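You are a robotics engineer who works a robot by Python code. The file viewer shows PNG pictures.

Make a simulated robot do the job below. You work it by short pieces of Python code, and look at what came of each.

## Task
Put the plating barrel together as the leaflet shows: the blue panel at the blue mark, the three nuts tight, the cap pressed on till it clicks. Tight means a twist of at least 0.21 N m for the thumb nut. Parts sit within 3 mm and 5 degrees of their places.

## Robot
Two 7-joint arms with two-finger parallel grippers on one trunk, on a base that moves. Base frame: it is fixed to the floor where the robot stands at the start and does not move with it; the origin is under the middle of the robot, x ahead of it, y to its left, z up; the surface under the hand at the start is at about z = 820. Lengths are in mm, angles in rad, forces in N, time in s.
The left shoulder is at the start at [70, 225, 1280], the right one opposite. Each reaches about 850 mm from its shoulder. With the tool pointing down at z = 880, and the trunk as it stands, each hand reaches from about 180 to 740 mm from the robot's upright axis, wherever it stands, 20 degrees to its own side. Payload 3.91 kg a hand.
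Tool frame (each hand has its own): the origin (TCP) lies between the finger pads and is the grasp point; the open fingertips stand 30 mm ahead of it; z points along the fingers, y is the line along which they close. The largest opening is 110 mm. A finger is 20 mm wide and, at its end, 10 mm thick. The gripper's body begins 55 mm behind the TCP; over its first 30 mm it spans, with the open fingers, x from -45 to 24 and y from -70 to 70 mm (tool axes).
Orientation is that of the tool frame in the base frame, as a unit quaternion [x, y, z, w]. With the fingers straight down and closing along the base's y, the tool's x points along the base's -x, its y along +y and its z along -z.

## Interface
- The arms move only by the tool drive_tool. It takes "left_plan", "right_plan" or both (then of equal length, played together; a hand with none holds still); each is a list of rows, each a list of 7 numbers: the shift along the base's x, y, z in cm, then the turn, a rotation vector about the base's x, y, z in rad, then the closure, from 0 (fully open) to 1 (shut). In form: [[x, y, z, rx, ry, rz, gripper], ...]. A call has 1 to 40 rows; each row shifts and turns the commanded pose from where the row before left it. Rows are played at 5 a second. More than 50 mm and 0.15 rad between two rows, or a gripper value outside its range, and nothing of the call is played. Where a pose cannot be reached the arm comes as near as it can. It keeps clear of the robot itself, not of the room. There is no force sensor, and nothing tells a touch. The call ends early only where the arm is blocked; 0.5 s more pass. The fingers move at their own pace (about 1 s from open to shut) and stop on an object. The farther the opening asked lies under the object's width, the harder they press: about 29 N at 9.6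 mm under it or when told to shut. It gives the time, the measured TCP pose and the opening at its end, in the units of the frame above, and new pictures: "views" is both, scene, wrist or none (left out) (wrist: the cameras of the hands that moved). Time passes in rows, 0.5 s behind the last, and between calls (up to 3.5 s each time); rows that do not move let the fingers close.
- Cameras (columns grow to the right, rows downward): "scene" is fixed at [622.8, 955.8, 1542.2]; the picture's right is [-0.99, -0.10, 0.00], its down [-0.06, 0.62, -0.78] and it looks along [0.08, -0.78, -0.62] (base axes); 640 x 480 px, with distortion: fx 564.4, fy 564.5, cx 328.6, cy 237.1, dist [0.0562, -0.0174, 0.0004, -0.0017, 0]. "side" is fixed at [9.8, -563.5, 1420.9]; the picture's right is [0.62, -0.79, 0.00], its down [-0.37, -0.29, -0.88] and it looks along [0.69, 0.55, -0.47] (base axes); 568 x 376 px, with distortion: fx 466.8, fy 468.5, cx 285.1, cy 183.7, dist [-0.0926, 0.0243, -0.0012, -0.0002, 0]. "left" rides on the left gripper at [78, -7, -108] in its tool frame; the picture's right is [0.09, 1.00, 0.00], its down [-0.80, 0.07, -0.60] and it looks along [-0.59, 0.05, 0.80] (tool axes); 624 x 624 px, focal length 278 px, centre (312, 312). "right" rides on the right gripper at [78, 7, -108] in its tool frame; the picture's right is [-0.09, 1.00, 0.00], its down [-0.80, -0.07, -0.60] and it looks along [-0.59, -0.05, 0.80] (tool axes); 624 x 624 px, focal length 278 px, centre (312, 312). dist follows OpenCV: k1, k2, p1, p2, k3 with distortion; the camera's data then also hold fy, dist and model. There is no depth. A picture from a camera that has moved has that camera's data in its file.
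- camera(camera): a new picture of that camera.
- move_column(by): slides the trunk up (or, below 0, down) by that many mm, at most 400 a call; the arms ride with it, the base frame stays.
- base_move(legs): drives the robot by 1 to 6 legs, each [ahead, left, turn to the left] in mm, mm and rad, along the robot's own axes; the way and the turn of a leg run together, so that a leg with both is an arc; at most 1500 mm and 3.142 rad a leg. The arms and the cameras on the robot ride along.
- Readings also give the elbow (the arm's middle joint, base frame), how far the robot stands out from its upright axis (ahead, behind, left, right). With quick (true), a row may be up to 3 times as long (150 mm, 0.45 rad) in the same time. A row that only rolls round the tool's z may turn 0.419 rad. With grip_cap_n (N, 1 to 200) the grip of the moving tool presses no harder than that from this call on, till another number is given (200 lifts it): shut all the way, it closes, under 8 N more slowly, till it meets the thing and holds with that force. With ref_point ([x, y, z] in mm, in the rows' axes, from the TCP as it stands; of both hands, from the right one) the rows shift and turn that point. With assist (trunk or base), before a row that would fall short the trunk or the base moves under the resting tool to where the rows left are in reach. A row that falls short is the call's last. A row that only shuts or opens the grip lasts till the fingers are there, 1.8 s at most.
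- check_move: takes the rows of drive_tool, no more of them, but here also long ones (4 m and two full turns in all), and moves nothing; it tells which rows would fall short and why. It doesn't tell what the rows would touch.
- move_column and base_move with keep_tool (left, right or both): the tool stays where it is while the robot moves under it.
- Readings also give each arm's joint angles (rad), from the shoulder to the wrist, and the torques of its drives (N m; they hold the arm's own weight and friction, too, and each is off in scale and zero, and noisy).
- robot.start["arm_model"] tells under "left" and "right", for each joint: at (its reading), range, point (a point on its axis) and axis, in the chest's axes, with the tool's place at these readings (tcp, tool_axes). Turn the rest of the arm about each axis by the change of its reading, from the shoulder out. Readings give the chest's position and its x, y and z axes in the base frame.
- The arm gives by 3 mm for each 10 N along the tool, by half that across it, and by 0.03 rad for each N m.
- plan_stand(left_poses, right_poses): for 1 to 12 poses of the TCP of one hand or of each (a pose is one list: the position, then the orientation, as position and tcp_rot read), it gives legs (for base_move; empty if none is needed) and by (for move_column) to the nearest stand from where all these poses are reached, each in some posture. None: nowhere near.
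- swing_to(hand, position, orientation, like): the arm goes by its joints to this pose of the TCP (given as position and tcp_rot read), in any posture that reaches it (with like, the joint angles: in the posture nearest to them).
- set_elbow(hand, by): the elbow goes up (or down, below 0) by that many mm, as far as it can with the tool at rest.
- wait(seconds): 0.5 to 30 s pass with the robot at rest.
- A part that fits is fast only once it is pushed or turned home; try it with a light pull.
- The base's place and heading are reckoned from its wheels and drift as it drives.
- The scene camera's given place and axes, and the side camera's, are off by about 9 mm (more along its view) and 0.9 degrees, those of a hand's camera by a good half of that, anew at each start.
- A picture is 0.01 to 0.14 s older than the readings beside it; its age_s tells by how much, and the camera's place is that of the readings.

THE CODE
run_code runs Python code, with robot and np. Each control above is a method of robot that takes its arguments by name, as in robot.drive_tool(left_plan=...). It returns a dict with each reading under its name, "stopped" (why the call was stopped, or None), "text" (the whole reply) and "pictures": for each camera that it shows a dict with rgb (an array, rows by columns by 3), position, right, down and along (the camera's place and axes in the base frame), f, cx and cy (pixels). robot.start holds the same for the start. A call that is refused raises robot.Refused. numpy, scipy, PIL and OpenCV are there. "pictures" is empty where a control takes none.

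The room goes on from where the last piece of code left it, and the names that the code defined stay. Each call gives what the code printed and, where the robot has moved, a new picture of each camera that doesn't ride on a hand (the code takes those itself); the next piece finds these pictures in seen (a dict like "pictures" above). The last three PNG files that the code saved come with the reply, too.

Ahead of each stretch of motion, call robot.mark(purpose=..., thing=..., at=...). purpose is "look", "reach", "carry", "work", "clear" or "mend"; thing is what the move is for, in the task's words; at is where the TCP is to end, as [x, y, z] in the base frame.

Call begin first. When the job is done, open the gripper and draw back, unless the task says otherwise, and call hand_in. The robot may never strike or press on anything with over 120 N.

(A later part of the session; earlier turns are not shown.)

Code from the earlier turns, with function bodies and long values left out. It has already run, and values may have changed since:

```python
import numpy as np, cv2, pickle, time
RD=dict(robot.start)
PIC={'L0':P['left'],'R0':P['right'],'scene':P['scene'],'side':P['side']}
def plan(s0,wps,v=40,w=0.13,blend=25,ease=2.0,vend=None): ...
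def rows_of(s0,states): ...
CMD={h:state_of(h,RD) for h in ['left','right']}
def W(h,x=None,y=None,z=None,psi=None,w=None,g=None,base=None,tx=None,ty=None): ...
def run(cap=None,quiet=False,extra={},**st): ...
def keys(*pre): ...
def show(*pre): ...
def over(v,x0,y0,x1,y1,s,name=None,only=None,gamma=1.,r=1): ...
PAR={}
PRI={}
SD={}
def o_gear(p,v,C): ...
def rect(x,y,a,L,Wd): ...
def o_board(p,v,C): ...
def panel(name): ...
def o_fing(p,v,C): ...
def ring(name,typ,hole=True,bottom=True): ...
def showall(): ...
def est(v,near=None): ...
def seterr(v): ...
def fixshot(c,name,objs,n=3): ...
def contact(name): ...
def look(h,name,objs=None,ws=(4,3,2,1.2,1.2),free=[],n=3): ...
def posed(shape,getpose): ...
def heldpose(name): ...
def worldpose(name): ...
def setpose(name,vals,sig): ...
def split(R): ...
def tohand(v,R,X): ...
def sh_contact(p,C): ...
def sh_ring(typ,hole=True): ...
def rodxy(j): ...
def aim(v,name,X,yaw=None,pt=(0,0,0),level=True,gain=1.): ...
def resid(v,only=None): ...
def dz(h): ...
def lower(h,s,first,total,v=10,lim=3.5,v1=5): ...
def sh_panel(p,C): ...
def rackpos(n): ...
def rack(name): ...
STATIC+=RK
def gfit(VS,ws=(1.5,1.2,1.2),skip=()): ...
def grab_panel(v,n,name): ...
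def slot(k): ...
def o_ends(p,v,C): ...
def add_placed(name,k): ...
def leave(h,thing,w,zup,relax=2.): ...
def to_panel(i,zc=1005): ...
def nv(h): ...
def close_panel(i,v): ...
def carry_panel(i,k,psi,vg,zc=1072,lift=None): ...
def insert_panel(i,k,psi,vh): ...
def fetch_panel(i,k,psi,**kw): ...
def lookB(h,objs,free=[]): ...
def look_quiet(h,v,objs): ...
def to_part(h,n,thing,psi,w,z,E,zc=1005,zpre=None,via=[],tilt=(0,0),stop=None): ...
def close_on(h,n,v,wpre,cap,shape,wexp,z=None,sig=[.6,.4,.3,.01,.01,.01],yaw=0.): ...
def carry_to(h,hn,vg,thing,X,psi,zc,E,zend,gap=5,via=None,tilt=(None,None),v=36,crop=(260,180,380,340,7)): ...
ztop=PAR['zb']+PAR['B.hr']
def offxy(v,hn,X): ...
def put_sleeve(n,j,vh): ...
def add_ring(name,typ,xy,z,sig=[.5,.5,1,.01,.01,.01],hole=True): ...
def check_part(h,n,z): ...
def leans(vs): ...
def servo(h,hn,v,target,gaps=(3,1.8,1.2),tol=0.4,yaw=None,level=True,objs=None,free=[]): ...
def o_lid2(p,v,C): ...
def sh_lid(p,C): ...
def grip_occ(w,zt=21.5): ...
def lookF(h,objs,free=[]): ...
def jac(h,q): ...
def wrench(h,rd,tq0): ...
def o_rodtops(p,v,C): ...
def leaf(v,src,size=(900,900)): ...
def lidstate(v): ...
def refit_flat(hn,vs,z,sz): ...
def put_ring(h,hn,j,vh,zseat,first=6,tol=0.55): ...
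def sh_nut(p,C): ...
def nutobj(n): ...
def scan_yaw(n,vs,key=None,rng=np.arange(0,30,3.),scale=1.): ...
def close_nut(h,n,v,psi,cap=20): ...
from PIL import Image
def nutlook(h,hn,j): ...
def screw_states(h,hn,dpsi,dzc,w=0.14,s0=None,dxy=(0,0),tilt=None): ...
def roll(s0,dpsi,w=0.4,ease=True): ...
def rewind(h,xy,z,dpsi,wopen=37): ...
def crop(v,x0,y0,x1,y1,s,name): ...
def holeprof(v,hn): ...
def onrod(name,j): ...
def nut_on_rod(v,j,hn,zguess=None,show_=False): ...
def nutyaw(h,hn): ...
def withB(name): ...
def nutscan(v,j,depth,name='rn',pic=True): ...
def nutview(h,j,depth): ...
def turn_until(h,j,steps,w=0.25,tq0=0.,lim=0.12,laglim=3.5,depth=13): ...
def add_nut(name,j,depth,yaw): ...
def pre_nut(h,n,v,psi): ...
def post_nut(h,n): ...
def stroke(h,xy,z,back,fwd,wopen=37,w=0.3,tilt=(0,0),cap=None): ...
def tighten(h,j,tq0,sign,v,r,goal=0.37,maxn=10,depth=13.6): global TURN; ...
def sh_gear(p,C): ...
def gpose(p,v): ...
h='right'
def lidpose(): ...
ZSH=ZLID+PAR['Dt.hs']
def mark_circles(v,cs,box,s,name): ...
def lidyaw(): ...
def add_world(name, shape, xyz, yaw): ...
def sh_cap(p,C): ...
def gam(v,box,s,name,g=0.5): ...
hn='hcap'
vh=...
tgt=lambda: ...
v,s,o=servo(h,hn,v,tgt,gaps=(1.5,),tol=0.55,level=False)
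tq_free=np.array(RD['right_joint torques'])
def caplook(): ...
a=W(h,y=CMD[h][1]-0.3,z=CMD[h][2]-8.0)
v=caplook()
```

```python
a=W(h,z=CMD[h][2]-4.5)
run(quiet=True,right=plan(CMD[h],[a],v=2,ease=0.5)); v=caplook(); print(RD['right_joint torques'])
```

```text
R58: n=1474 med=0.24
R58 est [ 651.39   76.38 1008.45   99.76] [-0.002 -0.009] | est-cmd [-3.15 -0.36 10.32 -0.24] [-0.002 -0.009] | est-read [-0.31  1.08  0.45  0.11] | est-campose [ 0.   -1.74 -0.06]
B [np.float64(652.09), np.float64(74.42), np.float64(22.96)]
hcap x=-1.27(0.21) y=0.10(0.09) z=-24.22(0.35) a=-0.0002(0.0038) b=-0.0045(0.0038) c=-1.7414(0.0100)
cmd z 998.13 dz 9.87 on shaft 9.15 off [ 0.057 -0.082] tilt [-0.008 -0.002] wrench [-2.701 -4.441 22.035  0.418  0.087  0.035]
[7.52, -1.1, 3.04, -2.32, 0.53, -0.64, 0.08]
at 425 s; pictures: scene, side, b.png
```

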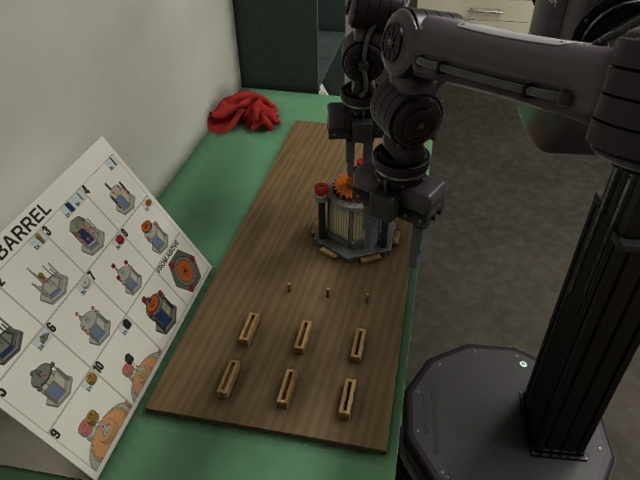

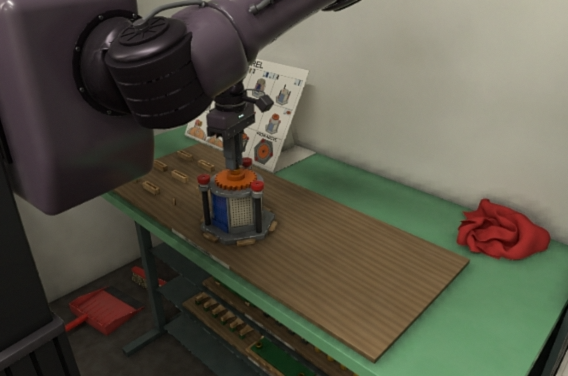

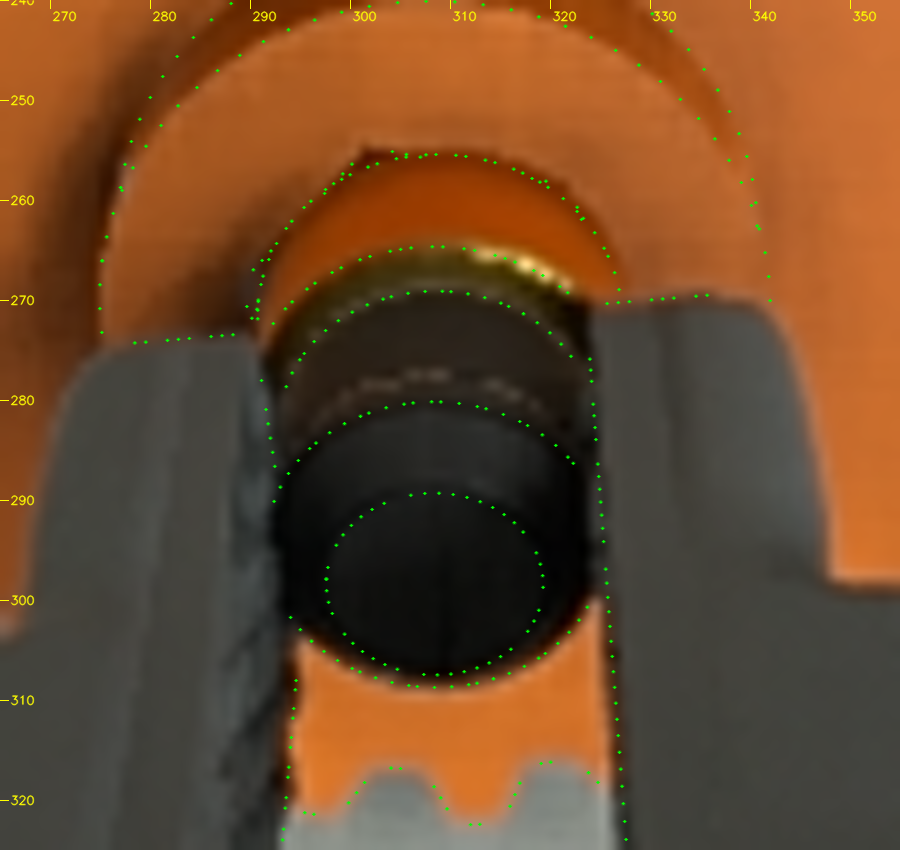

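```python
a=W(h,z=CMD[h][2]-3.5)
run(quiet=True,right=plan(CMD[h],[a],v=2,ease=0.5)); v=caplook(); print(RD['right_joint torques'])
```

```text
R59: n=1477 med=0.25
R59 est [ 651.49   76.64 1006.32   99.74] [-0.003 -0.007] | est-cmd [-3.04 -0.1  11.69 -0.26] [-0.003 -0.007] | est-read [-1.31  0.44  1.42  0.08] | est-campose [-1.11 -0.6   1.5 ]
B [np.float64(652.15), np.float64(74.48), np.float64(22.95)]
hcap x=-1.05(0.22) y=0.05(0.09) z=-22.70(0.34) a=-0.0004(0.0039) b=-0.0043(0.0038) c=-1.7414(0.0100)
cmd z 994.63 dz 10.27 on shaft 9.77 off [ 0.047 -0.49 ] tilt [-0.007 -0.001] wrench [-3.055 -3.833 24.544  0.231  0.229  0.013]
[6.92, -0.99, 2.38, -2.34, 0.54, -0.86, 0.06]
at 426 s; pictures: scene, side, b.png
```

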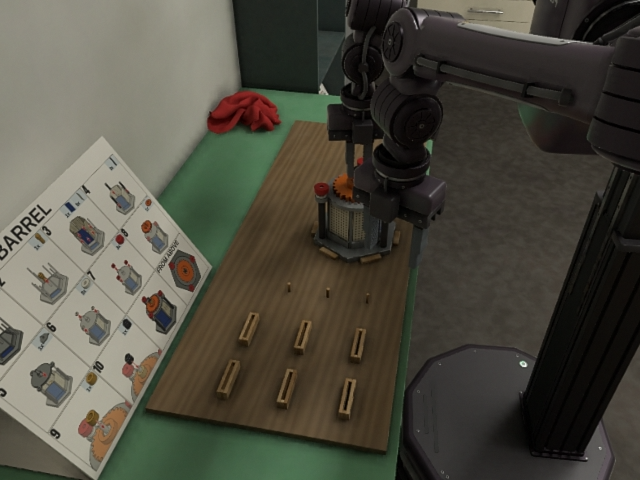

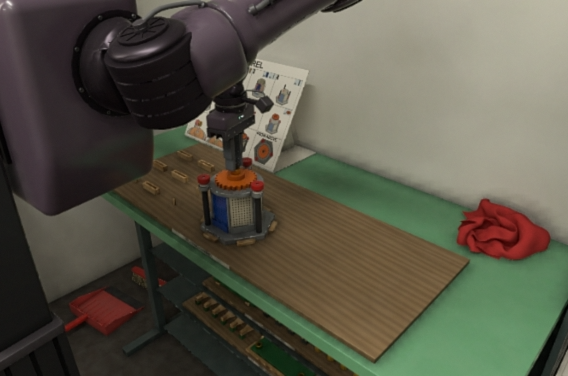

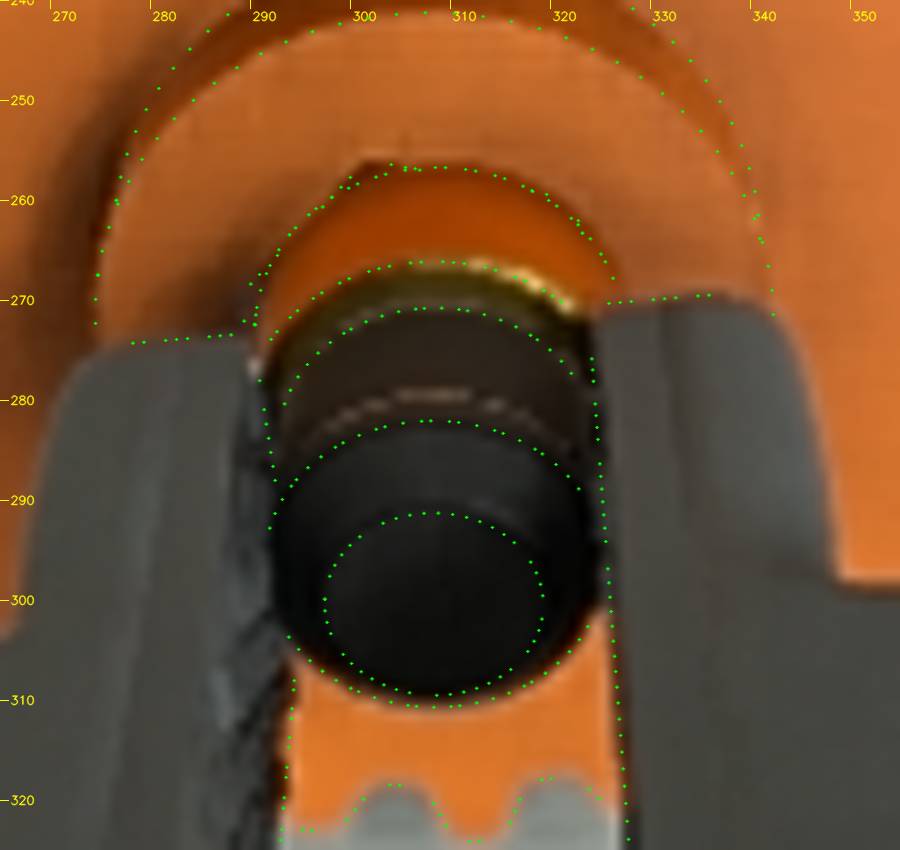

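```python
vpress=v
a=W(h,z=1006.8)
run(quiet=True,right=plan(CMD[h],[a],v=5,ease=1)); PRI[hn+'.z']=(PAR[hn+'.z'],1.0); v=caplook(); print(RD['right_joint torques'])
def prof(k): 
    im=PIC[k]['rgb'].astype(float); return im[250:290,306:311].mean(1)
ims=[np.array(Image.fromarray(PIC[k]['rgb'][245:320,280:340]).resize((300,375),Image.LANCZOS)) for k in ['R57','R58',vpress,v]]
Image.fromarray((255*(np.hstack(ims)/255.)**0.7).astype(np.uint8)).save('c.png')
```

```text
R60: n=1468 med=0.25
R60 est [ 651.54   76.63 1005.59   99.74] [-0.003 -0.004] | est-cmd [-3.   -0.11 -1.21 -0.26] [-0.003 -0.004] | est-read [-1.46  0.43  0.69  0.08] | est-campose [-0.85  0.85  1.55]
B [np.float64(652.14), np.float64(74.41), np.float64(22.94)]
hcap x=-1.21(0.22) y=0.09(0.09) z=-21.74(0.34) a=-0.0001(0.0039) b=-0.0041(0.0038) c=-1.7414(0.0100)
cmd z 1006.8 dz -1.9 on shaft 9.54 off [ 0.09  -0.378] tilt [-0.004 -0.001] wrench [-0.652  1.582 -7.082 -0.332  0.242  0.017]
[16.61, 2.23, 9.53, -3.76, -0.29, -0.44, 0.07]
at 427 s; pictures: scene, side, b.png, c.png
```

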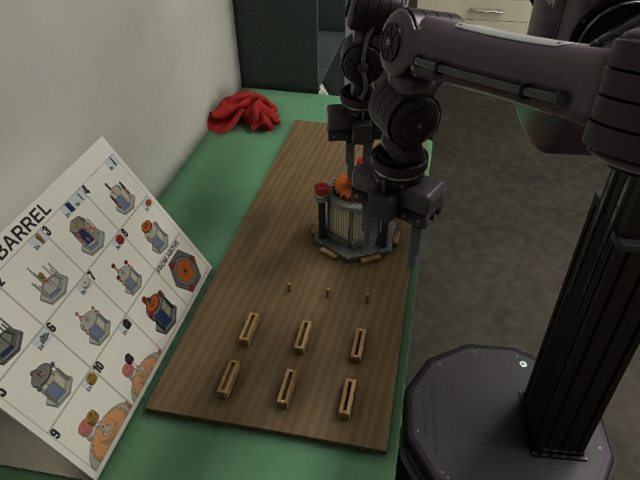

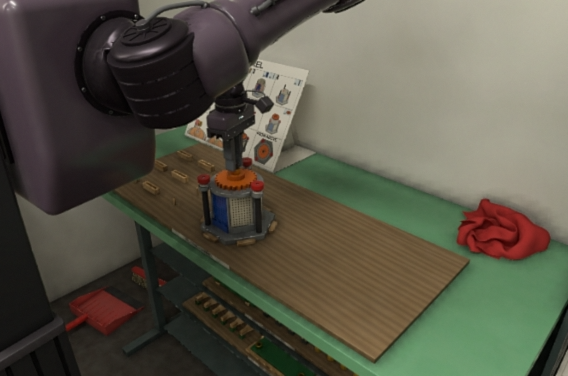

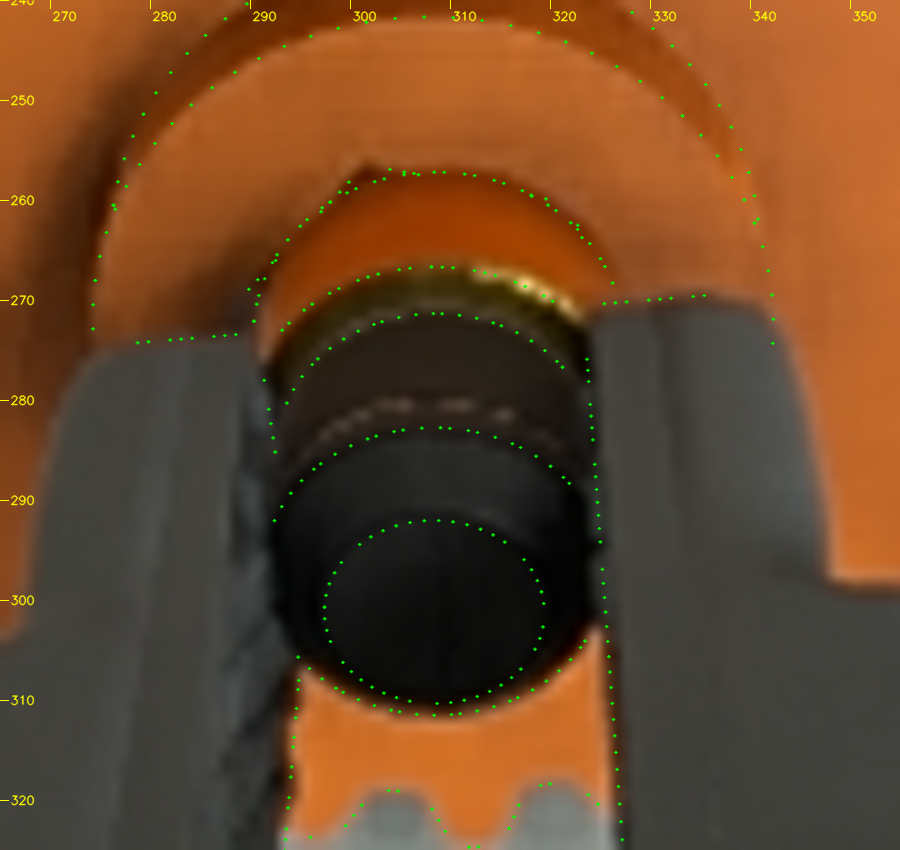

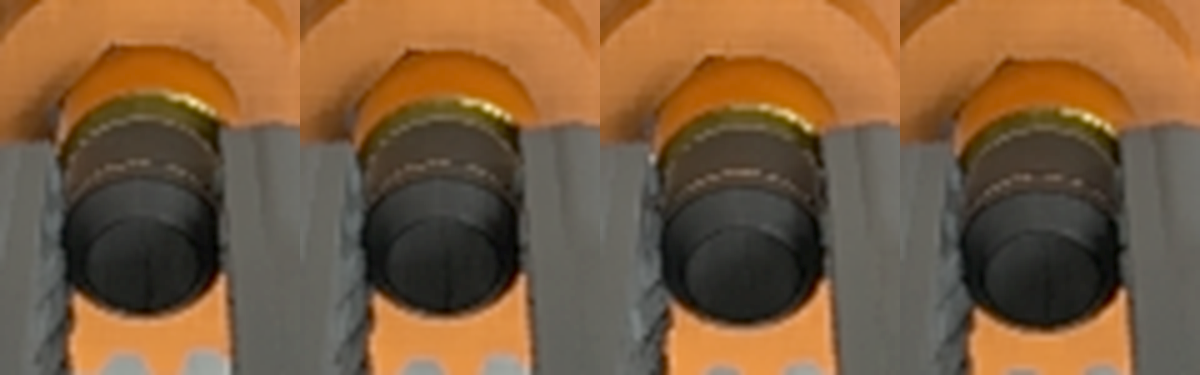

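```python
robot.mark(purpose='clear',thing='cap',at=[645.,-20.,1075.])
a=W(h,z=1004.0); o=W(h,base=a,w=36)
st=[a,a,o]+list(plan(o,[W(h,base=o,z=1045),W(h,base=o,x=650,y=-20,z=1078,w=60)],v=28,blend=[20],ease=2.5))
r=robot.check_move(right_plan=rows_of(CMD[h],st)); assert 'every row' in r['text']
run(right=st)
tl=lidpose()[1]; add_world('pA',sh_cap,[tl[0],tl[1],ZSH-9.5],0)
PRI['pA.x']=(PAR['pA.x'],.15); PRI['pA.y']=(PAR['pA.y'],.15); PRI['pA.z']=(PAR['pA.z'],1.5)
for n in ['N0','N1','N2']: PRI[n+'.c']=(PAR[n+'.c'],0.15); PRI[n+'.z']=(PAR[n+'.z'],1)
for n in ['pC','pG','pD']: PRI[n+'.z']=(PAR[n+'.z'],1)
vf=lookB(h,STATIC,['pA.z','pC.z','pG.z']+[n+k for n in ['N0','N1','N2'] for k in ('.c','.z')])
zb=PAR['zb']; print('cap on shaft',ZSH-zb-PAR['pA.z'],SD['pA.z'],'collar',PAR['pC.z']+zb,'gear',PAR['pG.z']+zb)
for n in ['N0','N1','N2']: print(n,'yaw',round(np.degrees(PAR[n+'.c']),1),'+-',round(np.degrees(SD[n+'.c']),1),'depth',round(ztop-zb-PAR[n+'.z'],2))
over(vf,200,170,420,390,5,'a.png'); crop(vf,200,170,420,390,5,'b.png')
Image.fromarray(robot.camera(camera='side')['pictures']['side']['rgb'][130:270,170:310]).resize((980,980),Image.LANCZOS).save('c.png')
```

```text
right cmd [ 650.  -20. 1078.  100.] meas-cmd [-2.4  -2.1   1.8  -0.18] tilt [-0.001 -0.002] w 63.0 
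   q [2.173, 0.553, -2.0, 2.119, -1.227, 0.379, 1.353] tq [12.57, -1.15, 6.99, -4.01, -0.29, 0.11, 0.14] chest z 1279.2
R61: n=1459 med=0.22
R61 est [ 647.43  -20.34 1080.97   99.76] [ 0.002 -0.004] | est-cmd [-2.57 -0.34  2.97 -0.24] [ 0.002 -0.004] | est-read [-0.17  1.76  1.17 -0.06] | est-campose [ 0.26 -0.25  0.18]
B [np.float64(652.24), np.float64(74.42), np.float64(23.0)]
cap on shaft 8.92923351232767 0.24791575478533573 collar 971.817733241624 gear 951.5388234091348
N0 yaw 6.9 +- 7.2 depth 13.14
N1 yaw 9.4 +- 6.0 depth 13.27
N2 yaw 23.9 +- 3.5 depth 13.33
at 430 s; pictures: scene, side, a.png, b.png, c.png
```

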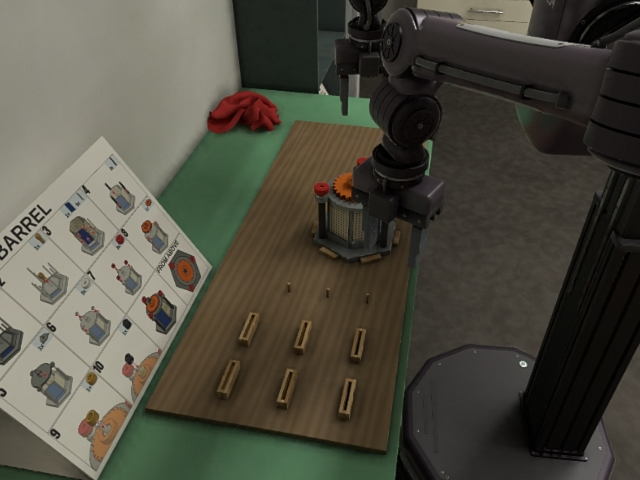

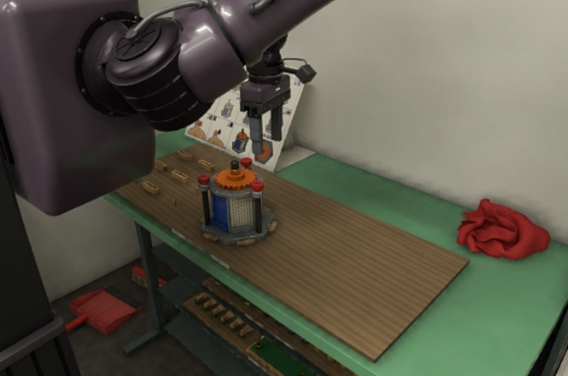

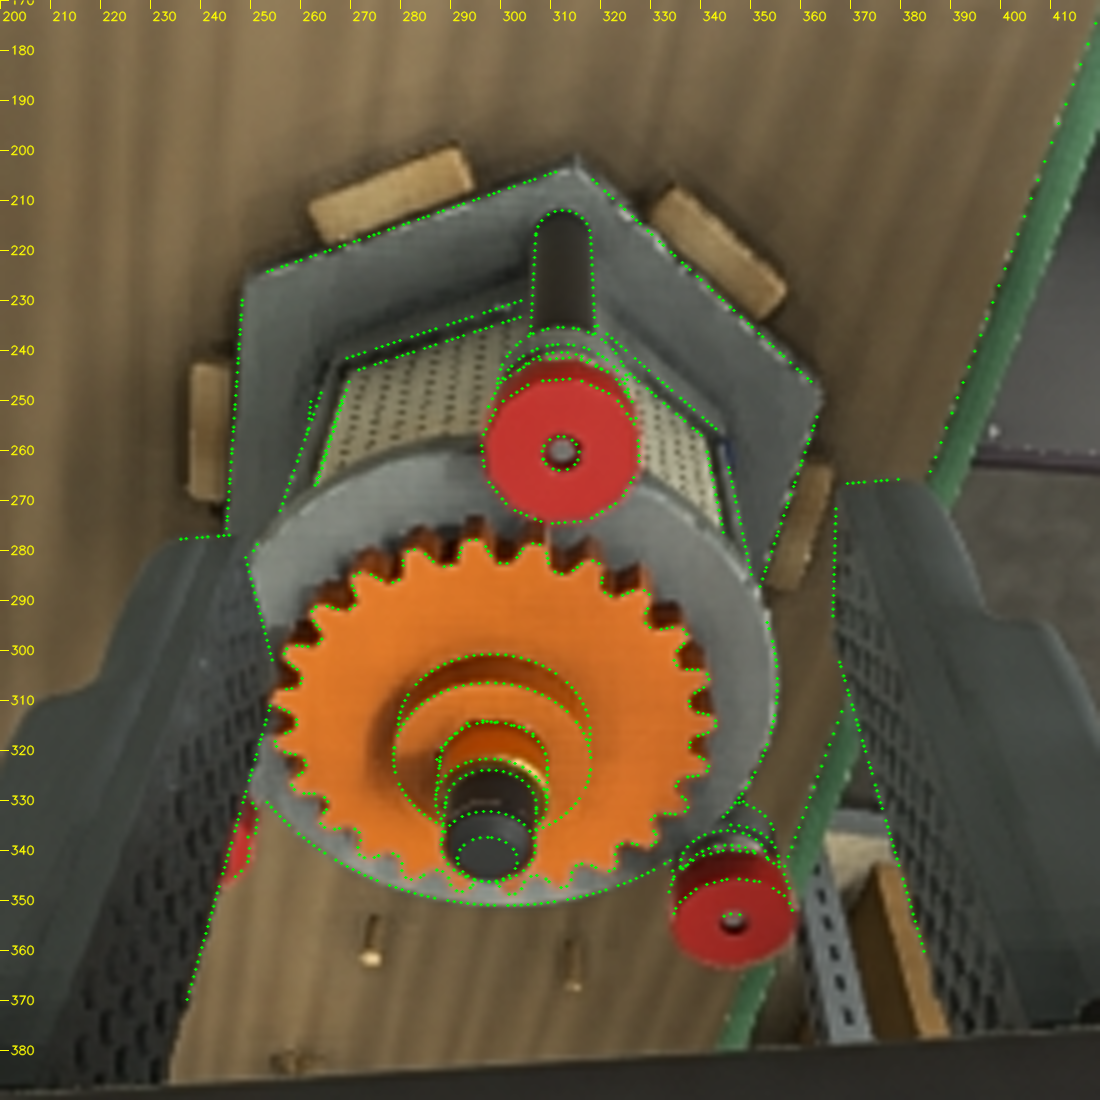

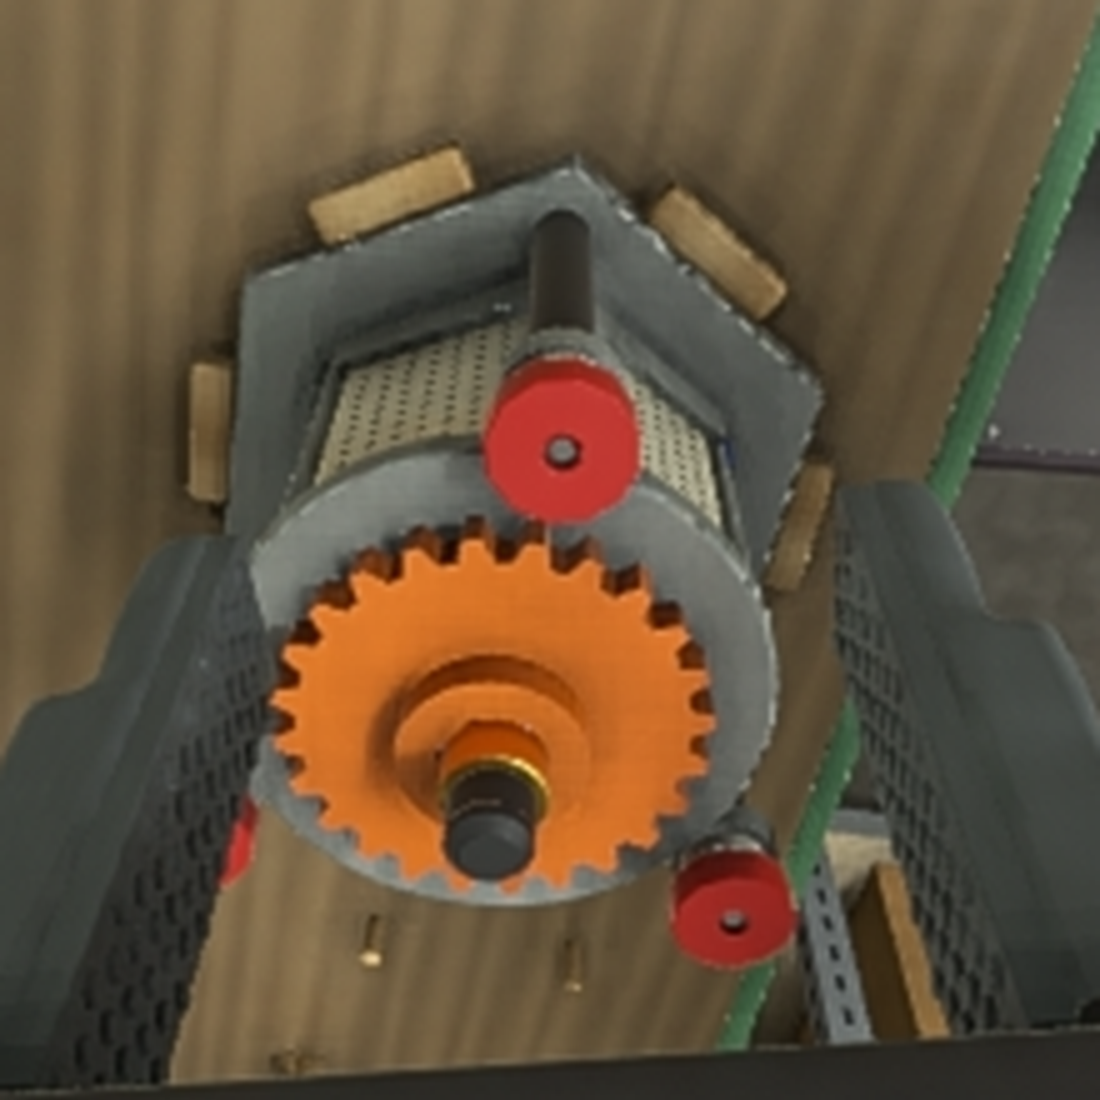

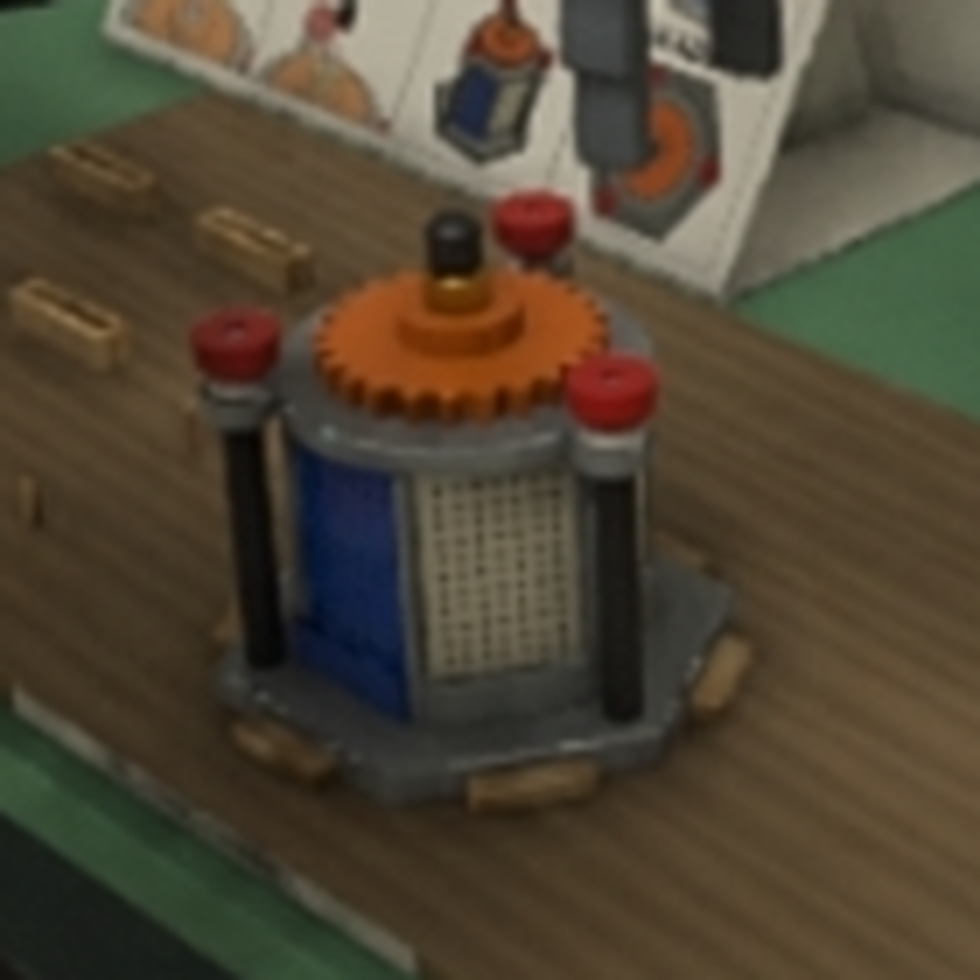

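Request:
hand_in()

```text
Handed in.
```

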